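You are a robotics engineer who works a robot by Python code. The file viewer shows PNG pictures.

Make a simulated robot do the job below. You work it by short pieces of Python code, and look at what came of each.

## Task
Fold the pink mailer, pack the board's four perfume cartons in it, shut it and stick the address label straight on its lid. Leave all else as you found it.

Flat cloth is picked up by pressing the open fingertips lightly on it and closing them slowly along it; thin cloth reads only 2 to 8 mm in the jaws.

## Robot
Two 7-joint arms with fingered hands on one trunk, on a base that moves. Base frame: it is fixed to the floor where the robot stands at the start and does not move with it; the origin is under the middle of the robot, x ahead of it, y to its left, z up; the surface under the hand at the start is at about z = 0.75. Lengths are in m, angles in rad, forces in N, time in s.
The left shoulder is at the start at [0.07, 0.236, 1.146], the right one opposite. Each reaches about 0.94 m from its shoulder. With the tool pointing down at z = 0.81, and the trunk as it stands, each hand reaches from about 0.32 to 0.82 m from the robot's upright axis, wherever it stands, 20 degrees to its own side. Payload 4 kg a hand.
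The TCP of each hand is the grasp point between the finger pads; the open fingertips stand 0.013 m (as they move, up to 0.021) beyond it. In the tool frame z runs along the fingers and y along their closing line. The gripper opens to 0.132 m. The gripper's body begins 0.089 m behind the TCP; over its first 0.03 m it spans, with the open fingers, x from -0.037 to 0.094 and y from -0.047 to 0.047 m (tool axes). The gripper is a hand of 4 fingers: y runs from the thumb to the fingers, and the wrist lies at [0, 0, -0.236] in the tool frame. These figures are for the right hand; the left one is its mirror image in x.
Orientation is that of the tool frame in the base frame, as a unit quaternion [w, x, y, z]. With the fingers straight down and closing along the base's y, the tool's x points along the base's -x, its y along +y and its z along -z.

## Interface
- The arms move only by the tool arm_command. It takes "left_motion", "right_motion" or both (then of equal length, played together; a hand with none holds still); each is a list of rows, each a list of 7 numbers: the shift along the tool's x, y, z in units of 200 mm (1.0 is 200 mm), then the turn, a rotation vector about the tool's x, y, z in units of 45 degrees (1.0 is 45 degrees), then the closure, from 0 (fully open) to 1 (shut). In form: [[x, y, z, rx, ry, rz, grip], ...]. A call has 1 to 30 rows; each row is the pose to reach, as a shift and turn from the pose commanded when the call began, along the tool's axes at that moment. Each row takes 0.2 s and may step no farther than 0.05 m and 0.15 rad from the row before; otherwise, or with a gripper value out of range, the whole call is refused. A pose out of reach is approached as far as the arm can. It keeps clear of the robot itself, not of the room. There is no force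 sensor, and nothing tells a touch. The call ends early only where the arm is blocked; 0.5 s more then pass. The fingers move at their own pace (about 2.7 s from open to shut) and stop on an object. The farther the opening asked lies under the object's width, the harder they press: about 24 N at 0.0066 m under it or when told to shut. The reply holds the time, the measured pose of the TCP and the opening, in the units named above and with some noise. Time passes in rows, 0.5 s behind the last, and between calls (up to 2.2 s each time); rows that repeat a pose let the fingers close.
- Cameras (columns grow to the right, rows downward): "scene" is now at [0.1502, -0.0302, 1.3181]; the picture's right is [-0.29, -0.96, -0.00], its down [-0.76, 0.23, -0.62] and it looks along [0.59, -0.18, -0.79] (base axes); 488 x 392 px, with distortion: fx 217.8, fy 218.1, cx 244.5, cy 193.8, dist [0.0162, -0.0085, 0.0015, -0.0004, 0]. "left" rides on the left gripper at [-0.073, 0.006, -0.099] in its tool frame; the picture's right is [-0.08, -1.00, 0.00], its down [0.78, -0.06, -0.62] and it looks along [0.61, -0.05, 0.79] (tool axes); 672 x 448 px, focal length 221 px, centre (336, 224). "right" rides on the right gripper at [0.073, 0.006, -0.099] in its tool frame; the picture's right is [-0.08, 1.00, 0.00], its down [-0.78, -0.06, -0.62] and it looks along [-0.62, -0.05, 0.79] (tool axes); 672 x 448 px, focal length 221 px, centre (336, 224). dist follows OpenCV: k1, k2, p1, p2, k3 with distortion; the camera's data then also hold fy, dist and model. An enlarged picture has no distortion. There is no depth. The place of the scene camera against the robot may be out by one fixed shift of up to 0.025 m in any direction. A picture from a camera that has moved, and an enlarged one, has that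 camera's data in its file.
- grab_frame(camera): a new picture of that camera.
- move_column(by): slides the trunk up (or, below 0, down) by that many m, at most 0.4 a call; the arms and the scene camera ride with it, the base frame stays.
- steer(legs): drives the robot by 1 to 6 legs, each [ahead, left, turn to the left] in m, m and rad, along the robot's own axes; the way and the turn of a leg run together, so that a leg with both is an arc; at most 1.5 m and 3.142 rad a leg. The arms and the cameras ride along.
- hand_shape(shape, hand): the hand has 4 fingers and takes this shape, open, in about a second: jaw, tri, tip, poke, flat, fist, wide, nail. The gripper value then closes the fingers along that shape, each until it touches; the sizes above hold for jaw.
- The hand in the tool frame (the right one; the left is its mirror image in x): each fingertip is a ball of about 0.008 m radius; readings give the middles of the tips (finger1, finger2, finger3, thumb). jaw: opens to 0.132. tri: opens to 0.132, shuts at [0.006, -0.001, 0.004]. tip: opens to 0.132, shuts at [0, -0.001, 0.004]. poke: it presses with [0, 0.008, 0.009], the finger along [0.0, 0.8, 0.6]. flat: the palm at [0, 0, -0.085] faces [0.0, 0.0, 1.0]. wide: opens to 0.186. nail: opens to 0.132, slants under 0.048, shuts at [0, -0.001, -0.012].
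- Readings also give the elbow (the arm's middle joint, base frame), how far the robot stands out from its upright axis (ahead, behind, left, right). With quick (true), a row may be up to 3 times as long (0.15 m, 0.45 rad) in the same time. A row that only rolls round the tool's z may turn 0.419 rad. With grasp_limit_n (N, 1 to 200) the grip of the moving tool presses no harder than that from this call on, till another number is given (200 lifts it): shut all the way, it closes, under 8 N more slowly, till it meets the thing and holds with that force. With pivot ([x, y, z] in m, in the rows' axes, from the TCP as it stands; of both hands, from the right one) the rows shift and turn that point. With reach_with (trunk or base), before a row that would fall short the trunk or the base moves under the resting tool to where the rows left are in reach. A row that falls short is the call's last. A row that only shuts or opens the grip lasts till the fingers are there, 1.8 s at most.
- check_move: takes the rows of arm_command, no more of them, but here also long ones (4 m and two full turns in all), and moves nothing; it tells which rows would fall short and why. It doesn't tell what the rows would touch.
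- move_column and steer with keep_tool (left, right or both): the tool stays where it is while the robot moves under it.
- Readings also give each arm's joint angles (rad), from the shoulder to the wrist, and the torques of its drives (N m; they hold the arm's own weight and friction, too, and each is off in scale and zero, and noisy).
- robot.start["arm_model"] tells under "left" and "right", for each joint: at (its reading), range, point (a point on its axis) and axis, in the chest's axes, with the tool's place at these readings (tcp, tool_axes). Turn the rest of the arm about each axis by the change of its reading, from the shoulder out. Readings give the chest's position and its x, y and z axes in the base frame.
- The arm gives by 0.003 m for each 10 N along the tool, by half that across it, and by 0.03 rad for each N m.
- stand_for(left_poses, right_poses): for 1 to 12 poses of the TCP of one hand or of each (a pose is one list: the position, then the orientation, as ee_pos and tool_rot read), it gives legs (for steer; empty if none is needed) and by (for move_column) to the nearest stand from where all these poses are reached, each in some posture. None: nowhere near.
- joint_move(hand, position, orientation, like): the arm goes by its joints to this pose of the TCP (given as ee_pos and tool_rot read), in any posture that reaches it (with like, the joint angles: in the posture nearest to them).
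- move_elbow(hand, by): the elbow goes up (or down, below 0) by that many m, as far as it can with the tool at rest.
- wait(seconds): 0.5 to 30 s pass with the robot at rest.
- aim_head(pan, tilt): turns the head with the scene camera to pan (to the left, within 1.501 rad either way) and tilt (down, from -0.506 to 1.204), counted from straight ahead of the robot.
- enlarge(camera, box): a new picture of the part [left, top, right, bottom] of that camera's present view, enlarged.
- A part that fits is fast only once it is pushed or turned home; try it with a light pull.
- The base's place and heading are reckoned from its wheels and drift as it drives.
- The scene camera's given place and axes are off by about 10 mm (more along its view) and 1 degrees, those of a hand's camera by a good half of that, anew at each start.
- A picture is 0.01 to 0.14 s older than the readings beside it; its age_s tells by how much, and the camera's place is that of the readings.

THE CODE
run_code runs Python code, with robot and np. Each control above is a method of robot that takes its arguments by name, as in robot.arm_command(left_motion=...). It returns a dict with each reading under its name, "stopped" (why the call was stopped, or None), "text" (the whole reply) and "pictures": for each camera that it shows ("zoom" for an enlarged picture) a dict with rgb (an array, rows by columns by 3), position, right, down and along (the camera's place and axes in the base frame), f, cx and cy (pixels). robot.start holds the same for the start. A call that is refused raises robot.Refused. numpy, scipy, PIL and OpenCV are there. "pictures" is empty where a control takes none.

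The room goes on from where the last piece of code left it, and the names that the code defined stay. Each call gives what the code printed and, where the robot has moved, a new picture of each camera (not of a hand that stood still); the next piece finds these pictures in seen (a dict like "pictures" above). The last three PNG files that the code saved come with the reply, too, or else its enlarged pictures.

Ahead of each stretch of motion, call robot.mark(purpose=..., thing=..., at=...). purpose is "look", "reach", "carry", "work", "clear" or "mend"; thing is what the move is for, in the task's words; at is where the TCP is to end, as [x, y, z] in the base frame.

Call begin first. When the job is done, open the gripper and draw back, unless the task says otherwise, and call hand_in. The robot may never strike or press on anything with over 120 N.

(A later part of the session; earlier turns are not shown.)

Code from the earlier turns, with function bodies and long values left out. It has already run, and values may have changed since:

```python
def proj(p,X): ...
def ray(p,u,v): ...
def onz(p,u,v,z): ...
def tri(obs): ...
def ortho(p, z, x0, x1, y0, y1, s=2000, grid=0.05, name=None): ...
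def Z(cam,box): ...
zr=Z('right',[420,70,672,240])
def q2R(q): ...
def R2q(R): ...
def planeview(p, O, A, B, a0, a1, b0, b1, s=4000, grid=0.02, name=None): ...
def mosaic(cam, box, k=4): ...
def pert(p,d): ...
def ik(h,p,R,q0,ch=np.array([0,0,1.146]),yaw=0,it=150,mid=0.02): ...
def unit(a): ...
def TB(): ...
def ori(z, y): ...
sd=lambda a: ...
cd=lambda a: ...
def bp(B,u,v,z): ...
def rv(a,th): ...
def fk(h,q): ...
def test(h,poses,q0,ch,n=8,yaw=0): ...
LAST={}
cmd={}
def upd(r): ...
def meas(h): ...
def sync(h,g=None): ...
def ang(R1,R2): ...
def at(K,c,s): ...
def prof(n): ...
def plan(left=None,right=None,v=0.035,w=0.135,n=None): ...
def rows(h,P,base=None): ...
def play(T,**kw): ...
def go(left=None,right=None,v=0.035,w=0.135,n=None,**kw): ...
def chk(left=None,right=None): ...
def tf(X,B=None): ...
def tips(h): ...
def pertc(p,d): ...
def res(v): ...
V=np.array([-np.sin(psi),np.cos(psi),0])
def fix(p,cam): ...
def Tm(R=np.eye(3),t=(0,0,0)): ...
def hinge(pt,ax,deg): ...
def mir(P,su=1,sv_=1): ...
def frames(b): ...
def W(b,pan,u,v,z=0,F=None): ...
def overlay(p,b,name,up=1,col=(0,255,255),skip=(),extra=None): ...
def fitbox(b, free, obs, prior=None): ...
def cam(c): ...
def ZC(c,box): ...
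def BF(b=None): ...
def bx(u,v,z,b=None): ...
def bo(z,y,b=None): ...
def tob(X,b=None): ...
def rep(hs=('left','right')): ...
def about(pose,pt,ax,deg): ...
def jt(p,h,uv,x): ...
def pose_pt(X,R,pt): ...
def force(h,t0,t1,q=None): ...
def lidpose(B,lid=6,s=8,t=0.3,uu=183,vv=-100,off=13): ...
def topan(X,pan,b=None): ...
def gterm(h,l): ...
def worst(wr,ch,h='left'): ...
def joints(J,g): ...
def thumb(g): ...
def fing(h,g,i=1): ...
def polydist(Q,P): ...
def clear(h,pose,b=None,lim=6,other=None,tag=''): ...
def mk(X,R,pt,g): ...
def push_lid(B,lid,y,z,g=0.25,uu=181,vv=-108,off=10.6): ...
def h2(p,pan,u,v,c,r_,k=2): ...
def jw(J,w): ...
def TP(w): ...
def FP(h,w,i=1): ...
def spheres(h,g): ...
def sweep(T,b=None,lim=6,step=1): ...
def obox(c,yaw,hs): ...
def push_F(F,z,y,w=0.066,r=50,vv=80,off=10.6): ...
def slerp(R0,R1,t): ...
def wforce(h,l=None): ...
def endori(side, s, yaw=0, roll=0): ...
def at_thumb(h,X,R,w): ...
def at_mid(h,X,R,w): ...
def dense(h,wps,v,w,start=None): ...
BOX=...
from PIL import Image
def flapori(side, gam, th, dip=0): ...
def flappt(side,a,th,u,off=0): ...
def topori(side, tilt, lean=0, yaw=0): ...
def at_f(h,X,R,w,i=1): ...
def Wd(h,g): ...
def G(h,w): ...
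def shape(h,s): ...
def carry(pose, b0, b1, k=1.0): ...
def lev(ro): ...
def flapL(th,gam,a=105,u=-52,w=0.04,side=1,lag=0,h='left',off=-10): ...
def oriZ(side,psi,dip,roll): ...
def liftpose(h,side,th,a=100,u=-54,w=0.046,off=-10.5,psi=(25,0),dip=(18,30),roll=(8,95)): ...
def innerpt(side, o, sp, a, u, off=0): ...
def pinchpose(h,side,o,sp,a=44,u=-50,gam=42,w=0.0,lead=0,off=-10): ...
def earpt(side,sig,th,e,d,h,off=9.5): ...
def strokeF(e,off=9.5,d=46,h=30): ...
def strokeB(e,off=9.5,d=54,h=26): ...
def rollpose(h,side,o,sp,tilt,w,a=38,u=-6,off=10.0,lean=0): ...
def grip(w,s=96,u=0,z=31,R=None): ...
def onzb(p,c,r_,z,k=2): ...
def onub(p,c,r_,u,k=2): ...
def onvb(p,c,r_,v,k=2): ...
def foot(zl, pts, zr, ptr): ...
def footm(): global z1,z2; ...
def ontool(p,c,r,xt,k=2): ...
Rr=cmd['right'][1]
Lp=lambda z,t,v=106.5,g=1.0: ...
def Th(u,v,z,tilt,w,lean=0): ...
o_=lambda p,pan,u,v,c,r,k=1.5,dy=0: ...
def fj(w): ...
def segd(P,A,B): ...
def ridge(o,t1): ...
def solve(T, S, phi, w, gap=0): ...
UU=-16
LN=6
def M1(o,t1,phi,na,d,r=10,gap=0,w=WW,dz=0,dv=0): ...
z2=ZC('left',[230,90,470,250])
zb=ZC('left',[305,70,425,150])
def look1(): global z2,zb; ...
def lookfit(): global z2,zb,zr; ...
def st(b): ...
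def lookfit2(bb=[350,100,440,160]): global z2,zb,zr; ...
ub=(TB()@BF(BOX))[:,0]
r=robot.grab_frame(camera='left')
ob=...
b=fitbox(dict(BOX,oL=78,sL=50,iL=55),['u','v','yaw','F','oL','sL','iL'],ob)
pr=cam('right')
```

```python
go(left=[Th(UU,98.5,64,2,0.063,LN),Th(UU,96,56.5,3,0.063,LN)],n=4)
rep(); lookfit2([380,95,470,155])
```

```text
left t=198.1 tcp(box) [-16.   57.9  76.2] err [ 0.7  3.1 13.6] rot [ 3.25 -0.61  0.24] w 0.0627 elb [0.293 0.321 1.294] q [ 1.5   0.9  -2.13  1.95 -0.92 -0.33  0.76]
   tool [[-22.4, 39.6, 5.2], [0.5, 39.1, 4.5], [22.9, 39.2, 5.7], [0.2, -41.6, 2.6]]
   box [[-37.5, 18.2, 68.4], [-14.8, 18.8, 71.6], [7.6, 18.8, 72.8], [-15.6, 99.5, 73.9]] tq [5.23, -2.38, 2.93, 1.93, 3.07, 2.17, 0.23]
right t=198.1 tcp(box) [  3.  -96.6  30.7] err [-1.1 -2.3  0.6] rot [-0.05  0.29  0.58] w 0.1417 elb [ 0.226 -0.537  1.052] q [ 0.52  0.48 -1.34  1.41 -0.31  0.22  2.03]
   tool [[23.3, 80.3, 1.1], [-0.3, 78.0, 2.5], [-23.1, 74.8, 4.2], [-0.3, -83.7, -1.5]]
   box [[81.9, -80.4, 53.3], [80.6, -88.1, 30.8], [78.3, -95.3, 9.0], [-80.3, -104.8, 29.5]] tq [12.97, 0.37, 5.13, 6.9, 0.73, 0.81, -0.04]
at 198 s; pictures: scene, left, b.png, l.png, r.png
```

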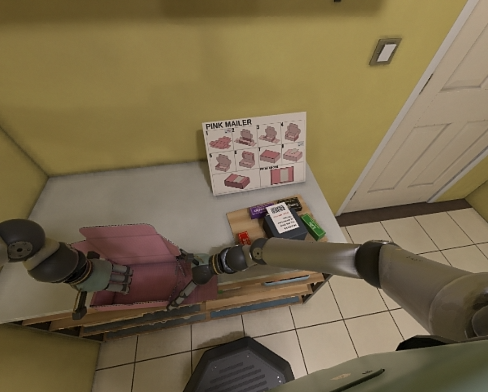

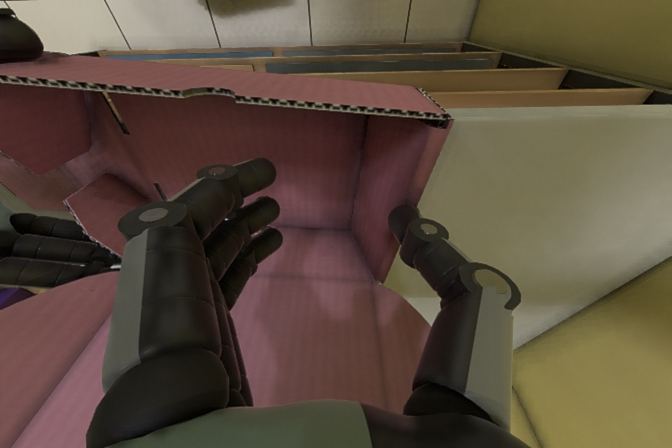

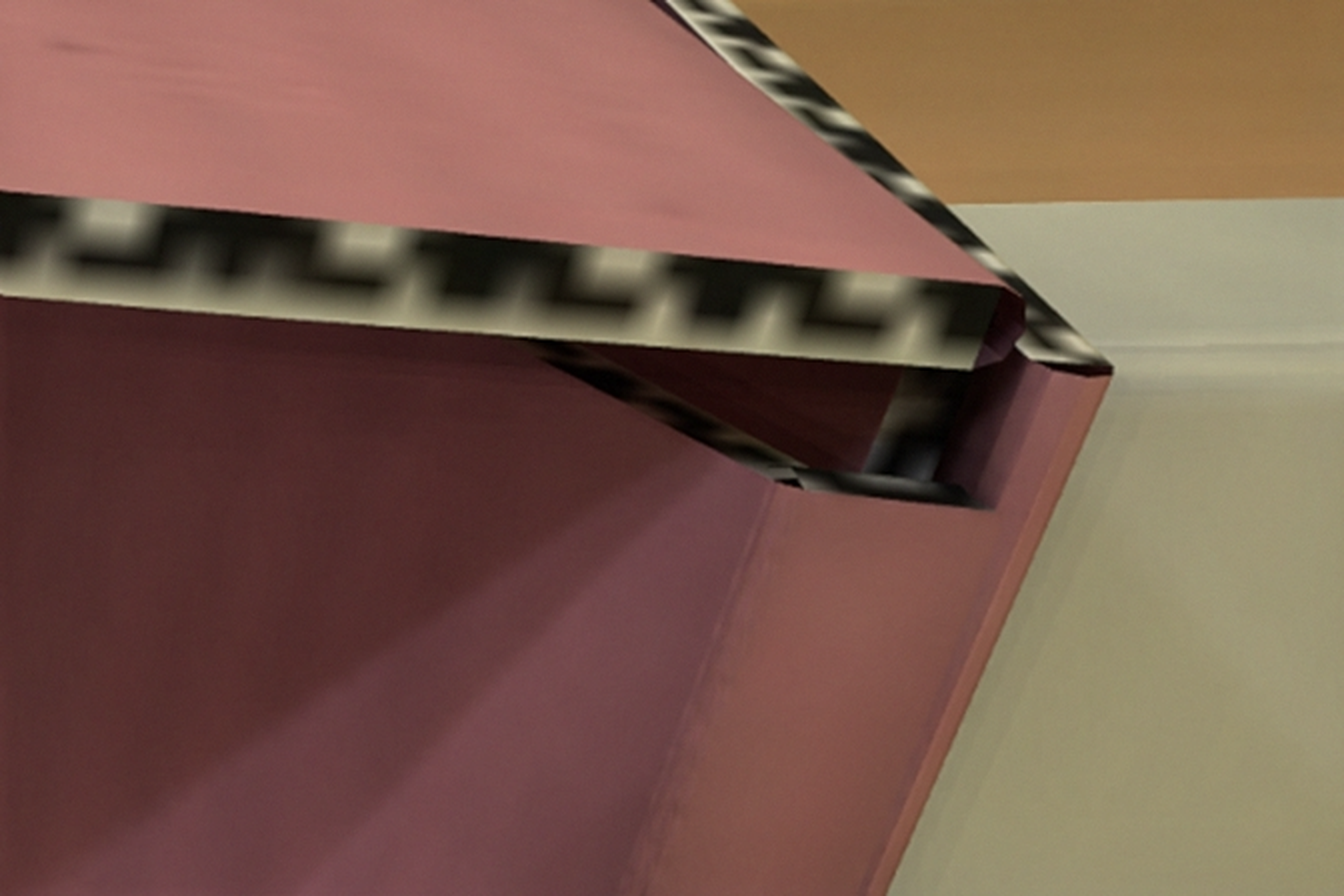

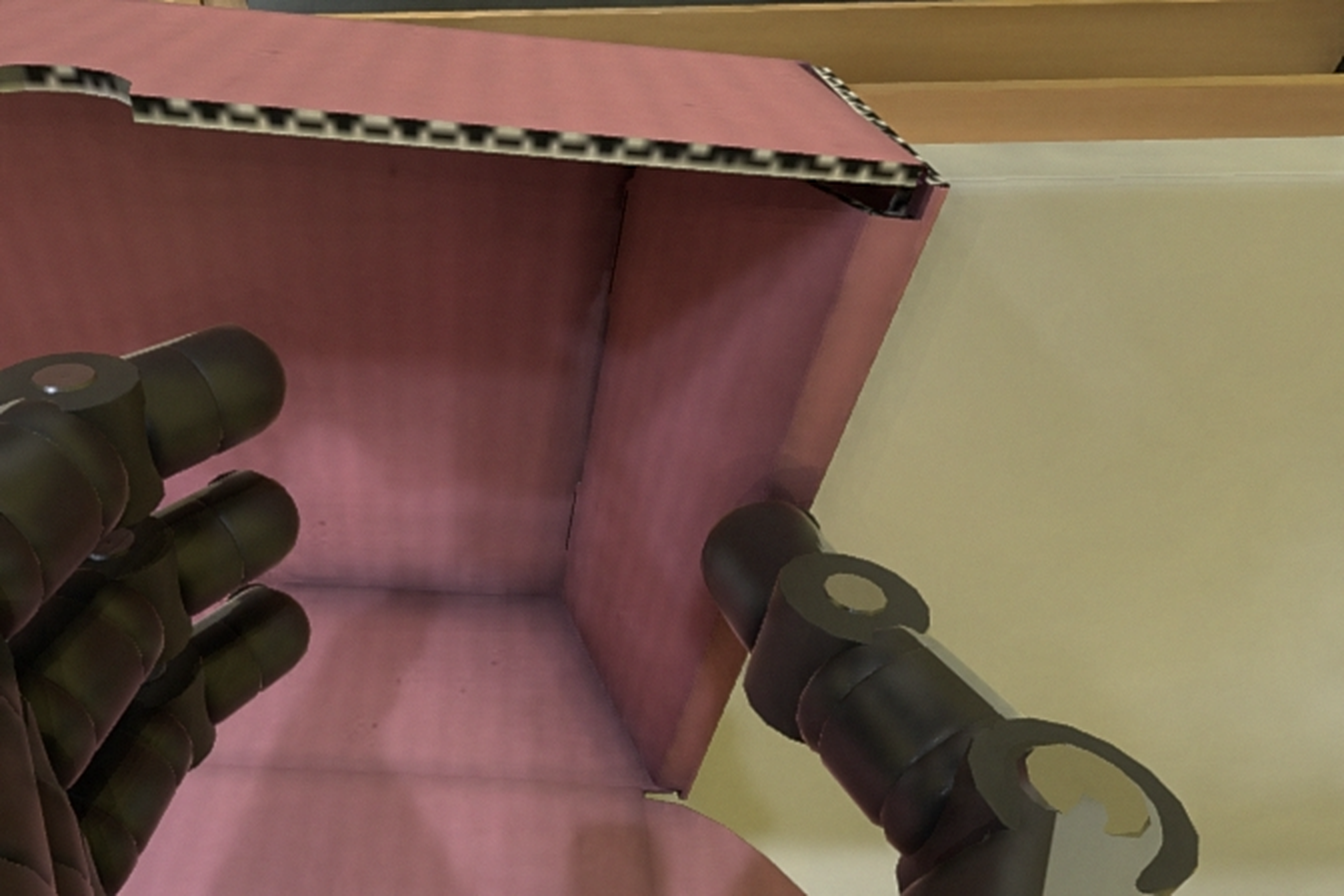

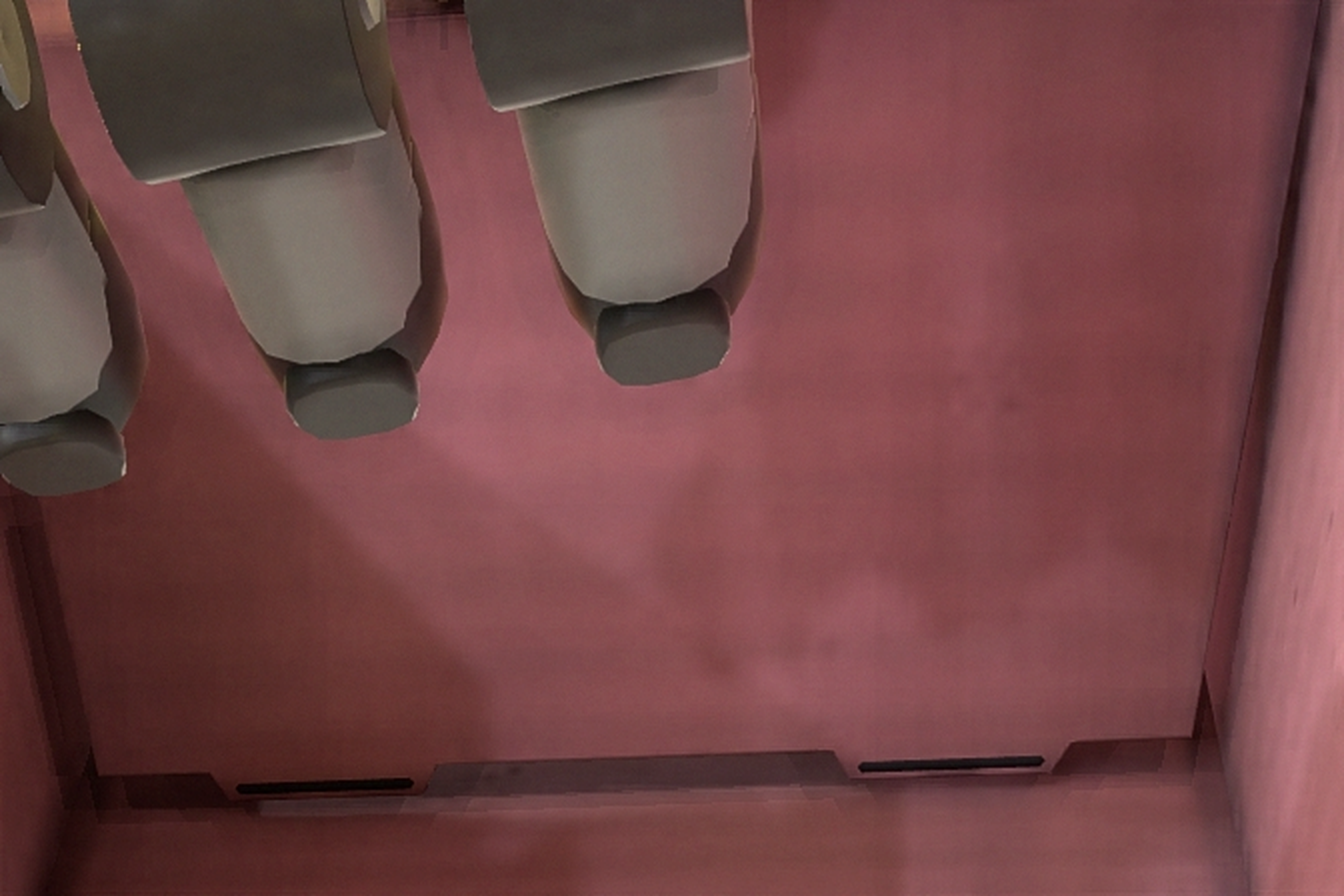

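```python
ob=[o_(zb,*x,2) for x in [('F',-132,105.3,988,327),('sL',-66.5,172.2,975,496),('iL',-66.3,178,790,478)]]+[o_(z2,*x,2) for x in [('iL',66.3,178,654,789),('iL',63.3,239.2,569,604),('iL',25,242.3,577,490),('iL',48,242.3,569,550),('oL',-70.5,114,822,68)]]+[o_(zr,*x,2) for x in [('iL',48,242.3,1046,772),('iL',25,242.3,852,778),('iL',-25,242.3,421,793),('iL',-48,242.3,229,800),('iL',63.3,239.2,1192,737),('iL',-63.3,239.2,97,775)]]
b=fitbox(dict(BOX,oL=90,sL=100,iL=60),['u','v','yaw','F','oL','sL','iL'],ob,prior={'v':3,'yaw':3}); st(b)
```

```text
{'u': -165.5, 'v': -60.4, 'yaw': -5.8, 'F': 87.3, 'oL': 91.6, 'sL': 114.6, 'iL': 44.0} res [ 0.7  3.   8.4  4.6  7.1  5.5  3.8  6.3 13.8  9.6 10.8 10.8 11.4 11.3]
thumb [-17.2 100.6  73.9] ridge [101.   61.6] phi 70.2 edge [80.3  4. ] [array([-38.4,  19.1,  68.4]), array([-15.7,  19.9,  71.6]), array([ 6.7, 20.1, 72.8])]
at 198 s; pictures: none, as the robot has not moved
```

```python
BOX.update(u=b['u'],v=-59.6,yaw=-5.5)
L=[Th(UU,101,71,3,0.063,LN),Th(-14,122,75,9,0.063,5),Th(-12,150,70,18,0.063,3),Th(-10,168,56,28,0.05,0)]
for p_ in L: clear('left',p_,dict(BOX,oL=55,sL=75,iL=45),lim=4)
r=chk(left=L)
```

```text
 [-16, 60, 77] thT-iL:1
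 [-14, 82, 85] 
 [-12, 112, 87] 
 [-10, 139, 76] 
every row is in reach
left fingertips at the last pose, as now bent (base frame): [[0.422, 0.146, 0.843], [0.445, 0.142, 0.842], [0.468, 0.137, 0.842], [0.46, 0.212, 0.806]]
at 198 s; pictures: scene
```

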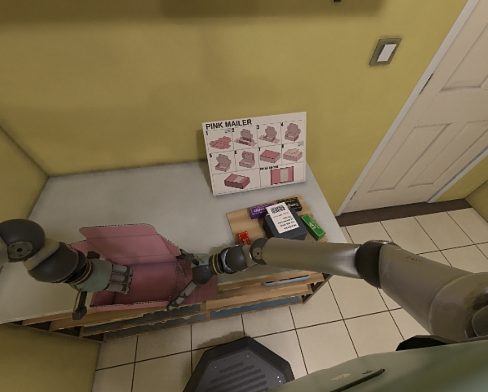

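```python
ch=LAST['chest_pos'] if 'chest_pos' in LAST else None
print([k for k in LAST.keys() if 'chest' in k])
ck=[k for k in LAST.keys() if 'chest' in k][0]; print(LAST[ck])
def wv(p_): 
    c=LAST[ck]; c=c['position'] if isinstance(c,dict) else c
    wr=p_[0]-0.236*p_[1][:,2]; return worst(wr,np.array(c).ravel()[:3]),round(float(wr@V),3)
print([wv(p_) for p_ in L])
```

```text
['chest position', 'chest axes']
[-0.0107, -0.1695, 1.3263]
[((np.float64(0.444), 0.381), 0.164), ((np.float64(0.46), 0.391), 0.21), ((np.float64(0.499), 0.396), 0.275), ((np.float64(0.556), 0.39), 0.338)]
at 198 s; pictures: none, as the robot has not moved
```

```python
robot.mark(purpose='reach',thing='pink mailer: left wall',at=L[-1][0].tolist())
go(left=[(*L[0],0.012)]+[(*p_,0.025) for p_ in L[1:]],w=0.12)
rep()
z2=ZC('left',[160,40,520,280]); Image.fromarray(np.clip(z2['rgb']*1.5,0,255).astype(np.uint8)).resize((1344,896),Image.LANCZOS).save('l.png')
zr=ZC('right',[270,0,420,100]); Image.fromarray(np.clip(zr['rgb']*1.8,0,255).astype(np.uint8)).resize((1344,896),Image.LANCZOS).save('r.png')
```

```text
left t=200.0 tcp(box) [-11.8 139.3  75.7] err [-1.7  0.5 -0.3] rot [-0.41  0.09  0.06] w 0.0487 elb [0.247 0.356 1.286] q [ 1.44  1.06 -2.1   1.47 -0.8   0.48  0.25]
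   tool [[-22.9, 34.1, 6.3], [-0.4, 33.9, 5.2], [22.7, 34.2, 4.9], [-0.4, -34.0, 4.4]]
   box [[-34.6, 106.3, 86.4], [-12.1, 107.0, 87.3], [11.0, 106.9, 87.6], [-12.2, 167.1, 55.7]] tq [17.81, 2.22, 9.6, 0.43, 0.3, 0.58, 0.22]
right t=200.0 tcp(box) [  3.4 -94.   31.4] err [-0.2 -0.2  1.3] rot [-0.23  0.28  0.29] w 0.1418 elb [ 0.227 -0.538  1.049] q [ 0.52  0.48 -1.34  1.43 -0.3   0.22  2.03]
   tool [[23.3, 80.3, 1.1], [-0.3, 78.0, 2.5], [-23.1, 74.8, 4.2], [-0.3, -83.7, -1.5]]
   box [[82.3, -77.9, 54.0], [81.0, -85.6, 31.6], [78.7, -92.9, 9.8], [-80.0, -102.1, 30.2]] tq [12.33, 0.76, 5.43, 6.33, 0.92, 0.87, -0.11]
at 200 s; pictures: scene, left, l.png, r.png
```

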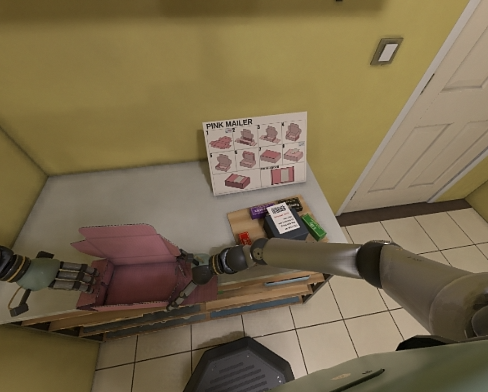

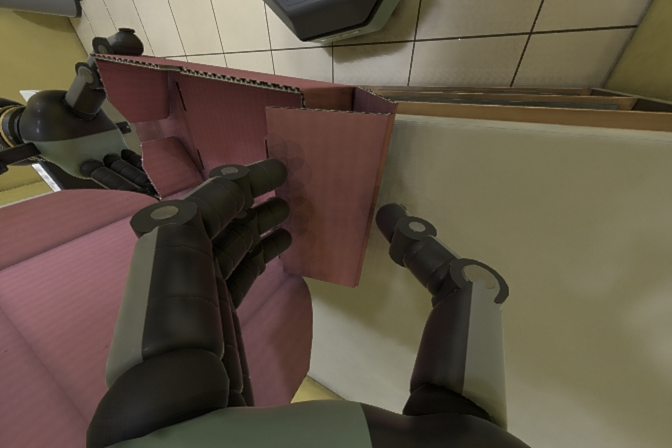

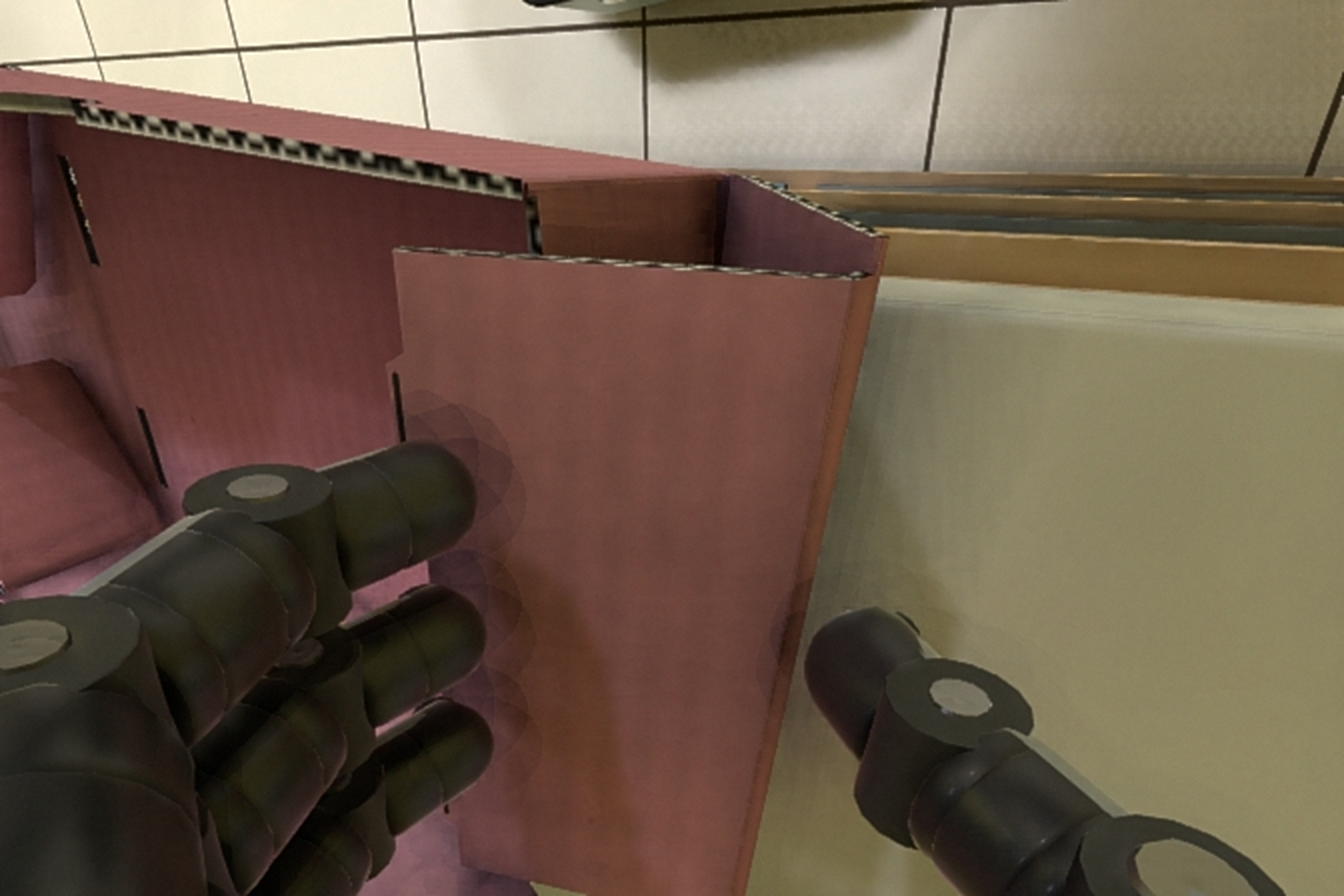

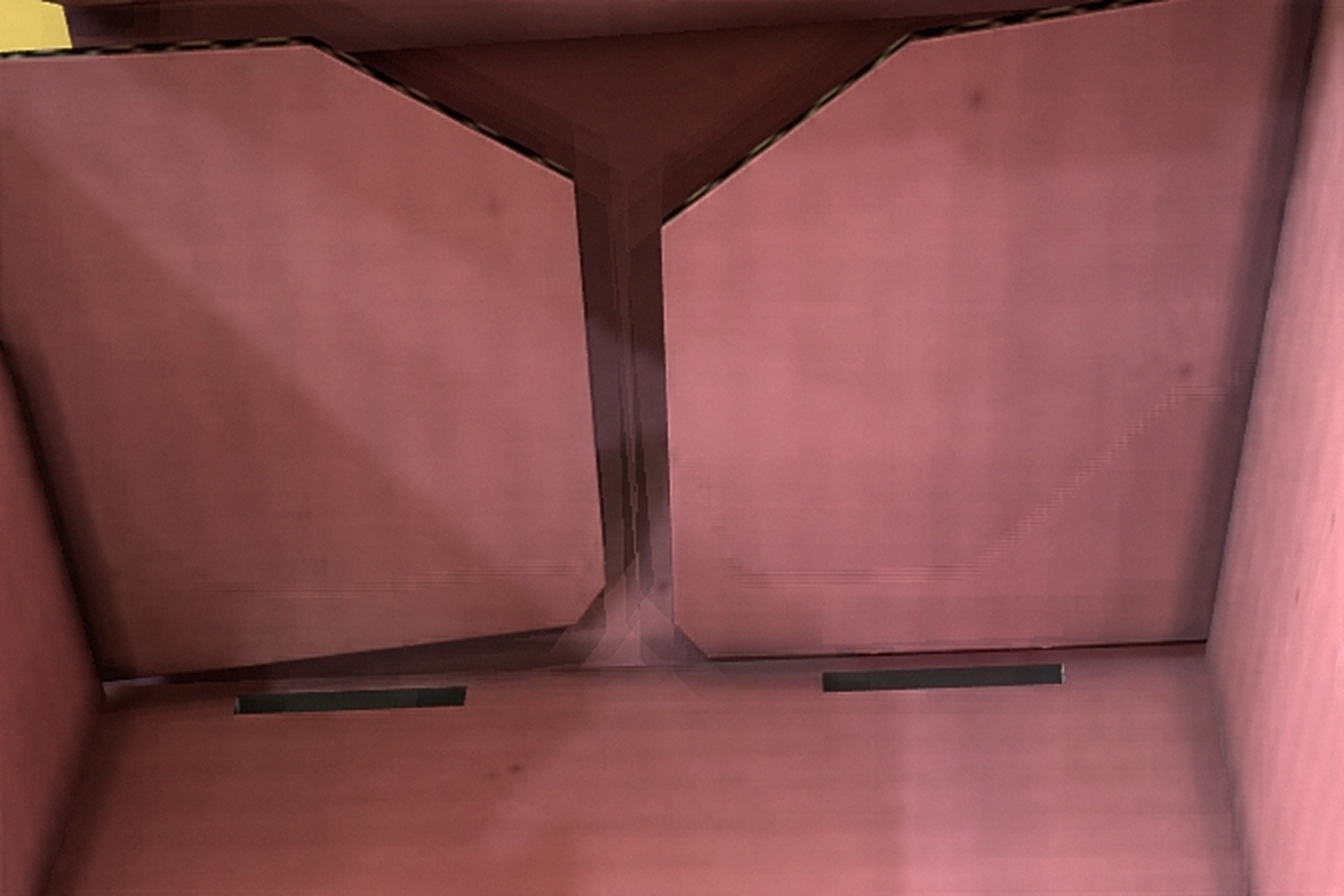

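```python
zb=ZC('left',[370,92,415,122]); Image.fromarray(np.clip(zb['rgb']*1.5,0,255).astype(np.uint8)).resize((1344,896),Image.LANCZOS).save('b.png')
pl=cam('left'); pr=cam('right')
ob=[o_(z2,*x,2) for x in [('F',-132,105.3,524,190),('sL',-66.5,172.2,874,274),('iL',-66.3,178,854,277),('iL',-63.3,239.2,394,250),('iL',-48,242.3,387,366),('iL',63.3,239.2,461,865),('oL',-70.5,114,748,178),('base',-22,-102,96,264),('base',22,-102,140,408),('base',51,-102,165,486)]]+[o_(zr,*x,2) for x in [('base',22,99.7,823,692),('base',51,99.7,1065,683),('base',-22,99.7,466,705),('base',-51,99.7,235,714)]]+[o_(pl,'iL',66.3,178,356,286,1)]
b=fitbox(dict(BOX,oL=52,sL=60,iL=50),['u','v','yaw','F','oL','sL','iL'],ob); st(b)
overlay(zb,b,'o.png',2)
```

```text
{'u': -165.8, 'v': -58.1, 'yaw': -5.8, 'F': 87.3, 'oL': 48.5, 'sL': 54.9, 'iL': 56.2} res [1.3 2.1 1.  0.3 1.2 0.6 3.1 0.7 1.3 0.5 2.2 2.9 0.7 0.6 2.2]
thumb [-12.7 165.6  55.7] ridge [149.2  53.7] phi -20.4 edge [91.8 75.1] [array([-34.8, 104.6,  86.4]), array([-12.3, 105.5,  87.3]), array([ 10.8, 105.5,  87.6])]
at 200 s; pictures: b.png, o.png
```

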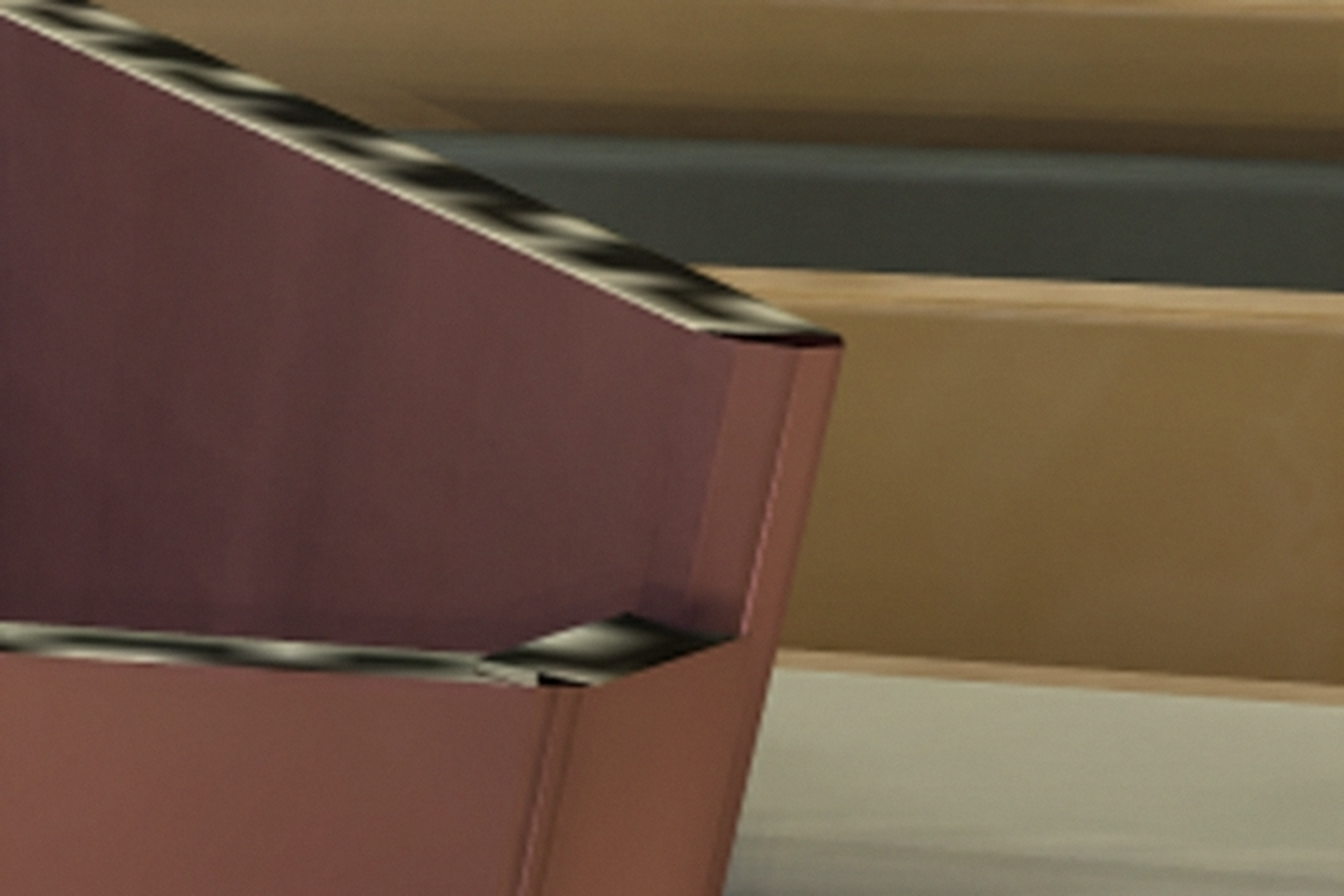

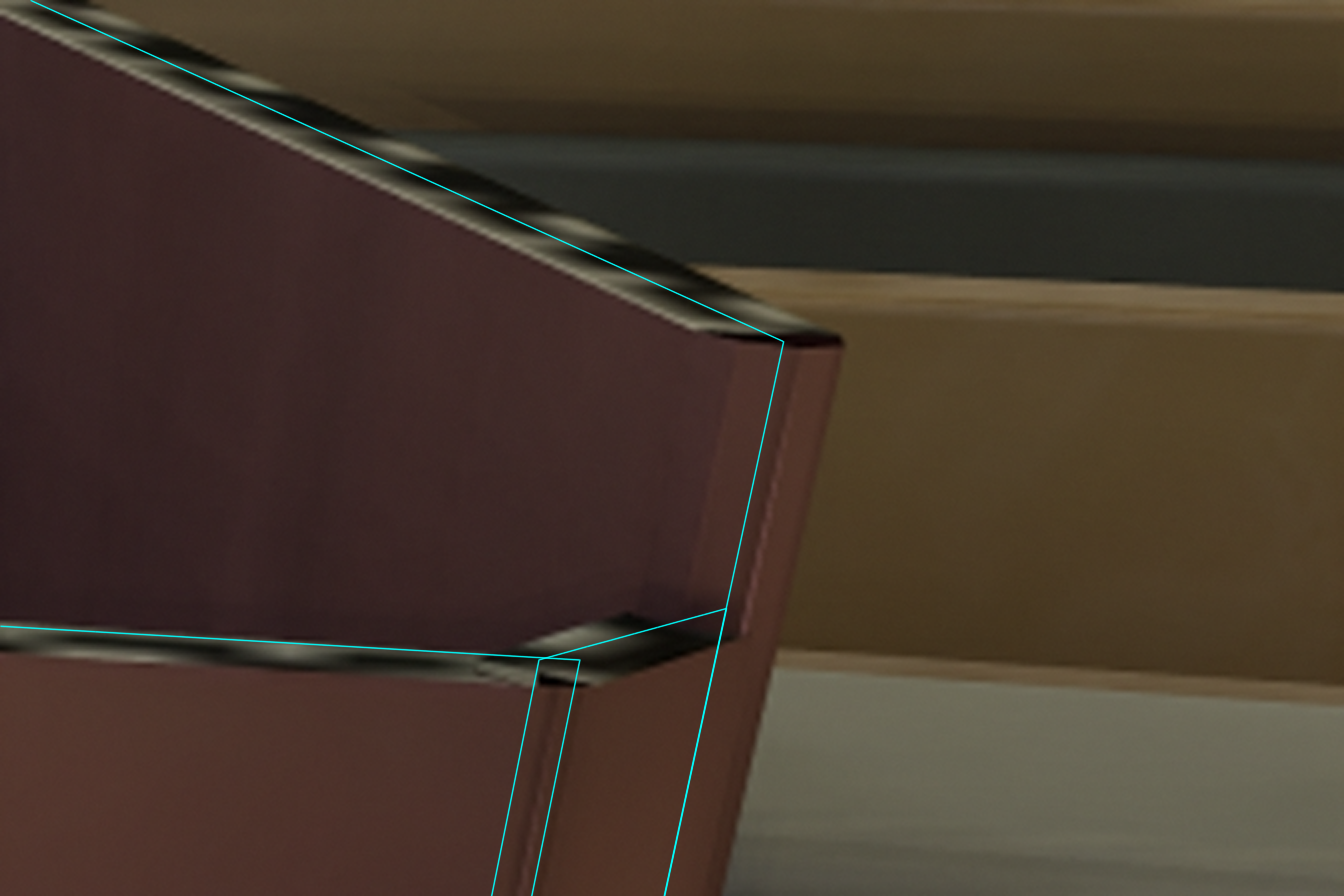

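```python
BOX.update(u=b['u'],v=-58.7,yaw=-5.7)
W1=0.019
def onouter(o,s,r=8.3): return 108+s*cd(o)+r*sd(o), s*sd(o)-r*cd(o)
def corner(o,na,r=8.3): return 108+64.2*cd(o)+r*cd(na), 64.2*sd(o)+r*sd(na)
seq=[(48.5,corner(48.5,-15,13),45,-20),(48.5,corner(48.5,-20),45,-20),(62,corner(62,-15),40,-7),(76,corner(76,-10),34,7),(90,onouter(90,61,8.0),26,21),(90,onouter(90,54,8),15,30),(90,onouter(90,44,8),6,55),(90,onouter(90,33,8),-2,68),(90,onouter(90,24,8),-8,74)]
L=[Th(-9,T[0],T[1],t,W1) for o,T,t,ph in seq]
for p_,(o,T,t,ph) in zip(L,seq):
    tot=ph+180-o; clear('left',p_,dict(BOX,oL=o,sL=tot/2,iL=tot/2,F=87,B=89),lim=2,tag=str(wv(p_)))
r=chk(left=L)
```

```text
((np.float64(0.621), 0.373), 0.408) [-9, 152, 61] 
((np.float64(0.618), 0.374), 0.403) [-9, 147, 62] thT-oL:-2 thT-sL:-2 f1T-iL:2 f2T-iL:2 f3T-iL:2
((np.float64(0.589), 0.384), 0.374) [-9, 134, 70] thT-oL:-2 thT-sL:-2
((np.float64(0.559), 0.39), 0.339) [-9, 118, 75] thT-oL:-2 thT-sL:-2
((np.float64(0.528), 0.391), 0.293) [-9, 100, 73] thT-oL:-2 thT-sL:-1
((np.float64(0.504), 0.387), 0.249) [-9, 98, 63] thT-eFL:2 thT-oL:-2 f1T-iL:-1 f2T-iL:-1 f3T-iL:-1
((np.float64(0.494), 0.379), 0.211) [-9, 97, 50] thT-eFL:1 thT-oL:-2 f1T-iL:-0 f2T-iL:-0 f3T-iL:-0
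((np.float64(0.49), 0.368), 0.178) [-9, 96, 36] thT-eFL:1 thT-oL:-2 f1T-iL:0 f2T-iL:0 f3T-iL:0
((np.float64(0.492), 0.356), 0.153) [-9, 96, 25] thT-eFL:1 thT-oL:-2 f1T-iL:0 f2T-iL:0 f3T-iL:0
every row is in reach
left fingertips at the last pose, as now bent (base frame): [[0.415, 0.109, 0.767], [0.438, 0.104, 0.768], [0.46, 0.099, 0.768], [0.452, 0.17, 0.778]]
at 200 s; pictures: scene
```

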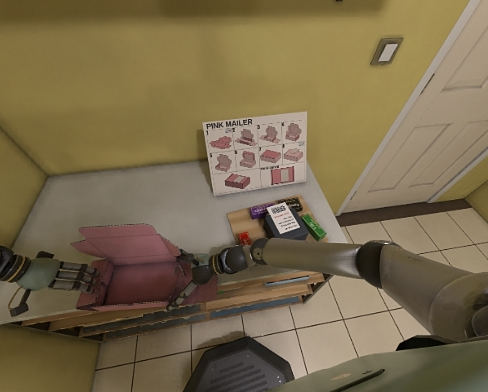

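```python
robot.mark(purpose='work',thing='pink mailer: roll the left wall in',at=L[-1][0].tolist())
go(left=[L[0],(*L[1],0.004)]+[(*p_,0.016) for p_ in L[2:]],w=0.11)
rep(); footm()
```

```text
left t=203.2 tcp(box) [-9.3 97.4 25.6] err [-0.2  1.3  0.4] rot [-0.27  0.05  0.03] w 0.0189 elb [0.325 0.285 1.268] q [ 1.43  0.75 -2.17  1.72 -0.98 -0.3   0.74]
   tool [[-23.0, 16.4, 4.7], [0.2, 18.2, 5.2], [22.9, 17.4, 5.8], [0.2, -21.5, 3.6]]
   box [[-32.3, 81.8, 18.7], [-9.1, 80.1, 18.0], [13.6, 80.9, 17.5], [-9.2, 119.2, 24.9]] tq [18.04, 0.65, 8.02, 2.22, 0.24, 0.51, 0.31]
right t=203.2 tcp(box) [  5.  -95.8  31.4] err [ 0.6 -1.3  1.3] rot [-0.27  0.24  0.36] w 0.1417 elb [ 0.224 -0.537  1.051] q [ 0.52  0.48 -1.34  1.43 -0.31  0.21  2.03]
   tool [[23.3, 80.3, 1.1], [0.2, 79.1, 2.6], [-23.1, 74.8, 4.2], [-0.3, -83.7, -1.5]]
   box [[83.8, -79.4, 54.0], [83.6, -86.8, 32.1], [80.4, -94.4, 9.8], [-78.3, -104.3, 30.1]] tq [12.45, -0.17, 5.46, 7.01, 0.98, 1.01, -0.03]
at 203 s; pictures: scene, left, l.png, r.png
```

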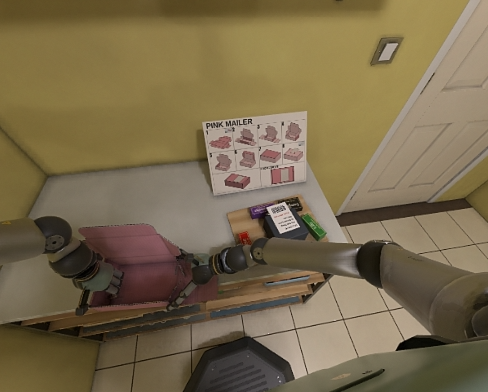

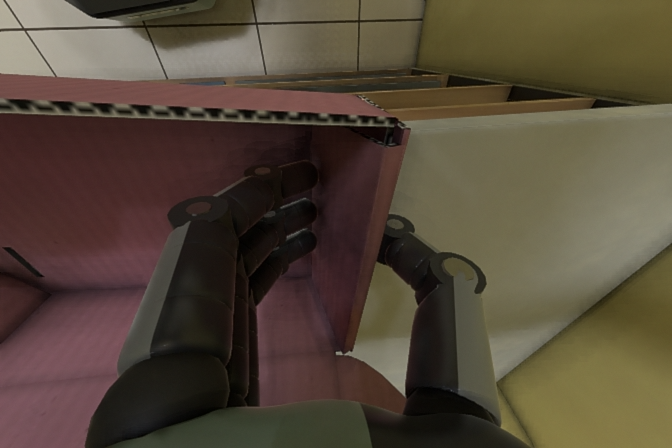

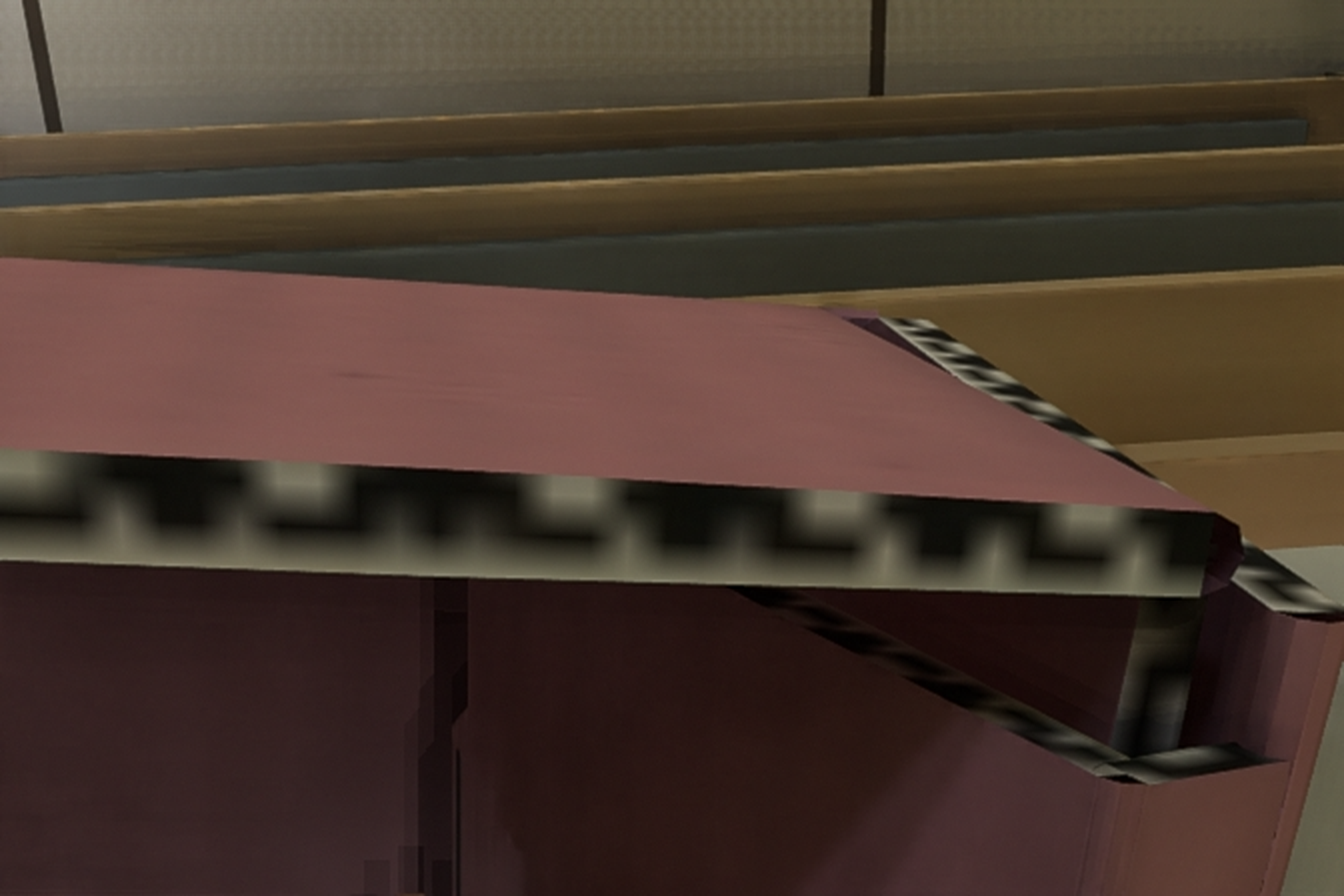

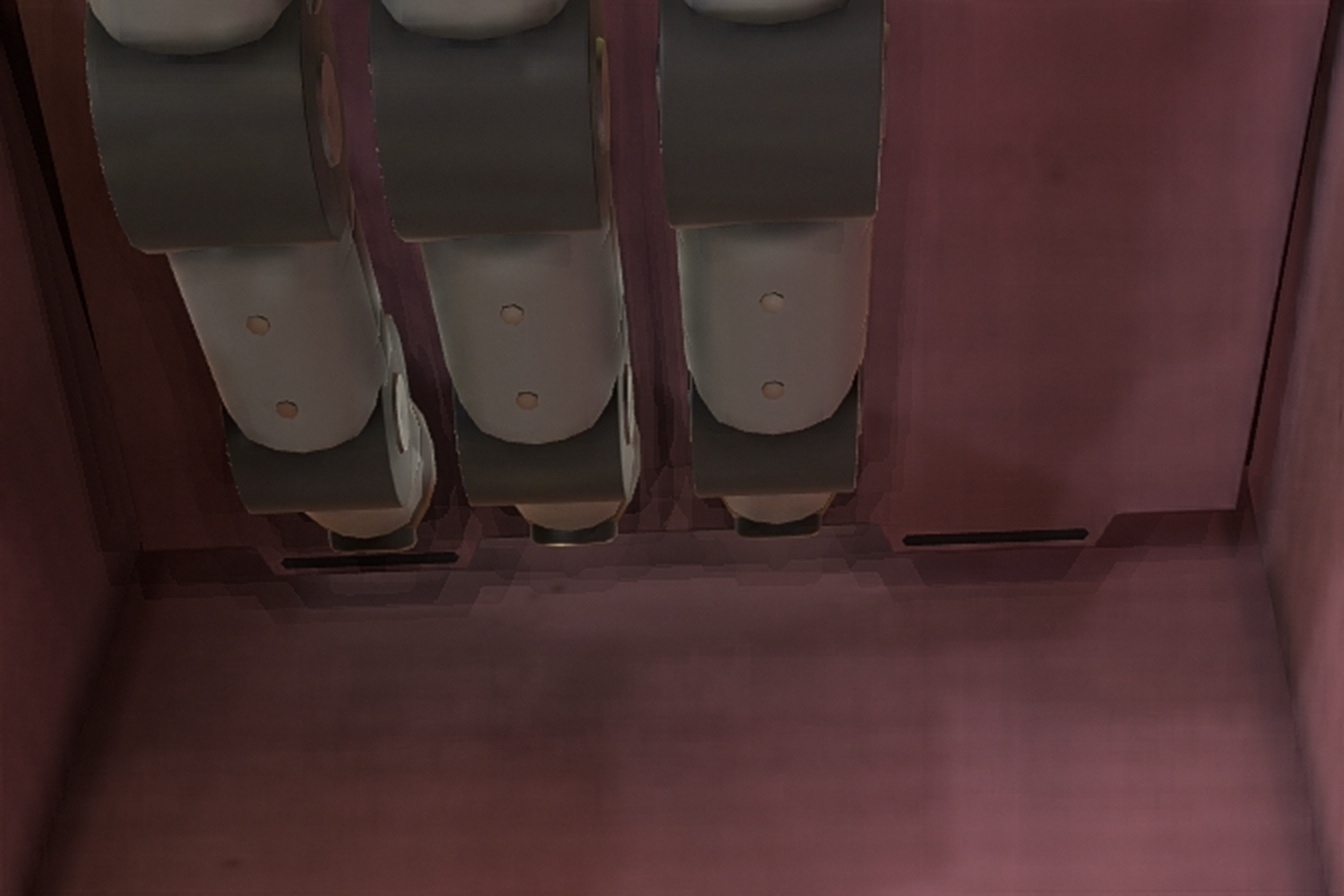

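```python
robot.mark(purpose='work',thing='pink mailer: left tabs into slots',at=bx(-9,105,19).tolist())
go(left=[Lp(20,-10,v=102,g=G('left',0.006)),Lp(19,-11,v=105,g=1.0)],n=4)
rep(); footm()
```

```text
left t=204.4 tcp(box) [-10.9 103.4  21. ] err [-1.9 -0.8 -0.9] rot [-0.61 -0.09 -0.01] w 0.0129 elb [0.327 0.279 1.269] q [ 1.43  0.73 -2.18  1.71 -1.01 -0.33  0.76]
   tool [[-22.9, 10.9, 4.3], [-0.2, 10.1, 3.3], [23.1, 10.1, 3.4], [-0.2, -12.1, 2.0]]
   box [[-33.7, 93.5, 14.7], [-11.0, 94.1, 15.9], [12.3, 94.1, 15.9], [-11.1, 115.7, 21.2]] tq [17.86, 2.65, 6.7, 0.67, -0.17, -0.32, 0.23]
right t=204.4 tcp(box) [  5.1 -96.3  31.4] err [ 0.7 -1.8  1.3] rot [-0.29  0.21  0.24] w 0.142 elb [ 0.224 -0.537  1.051] q [ 0.52  0.48 -1.34  1.43 -0.31  0.21  2.03]
   tool [[22.5, 81.8, 0.5], [0.2, 79.1, 2.6], [-23.2, 75.4, 4.0], [-0.3, -83.7, -1.5]]
   box [[85.5, -80.7, 53.6], [83.8, -87.4, 32.1], [81.1, -95.3, 9.8], [-78.2, -104.6, 30.1]] tq [12.77, -0.78, 5.61, 6.75, 1.1, 0.89, -0.09]
at 204 s; pictures: scene, left, l.png, r.png
```

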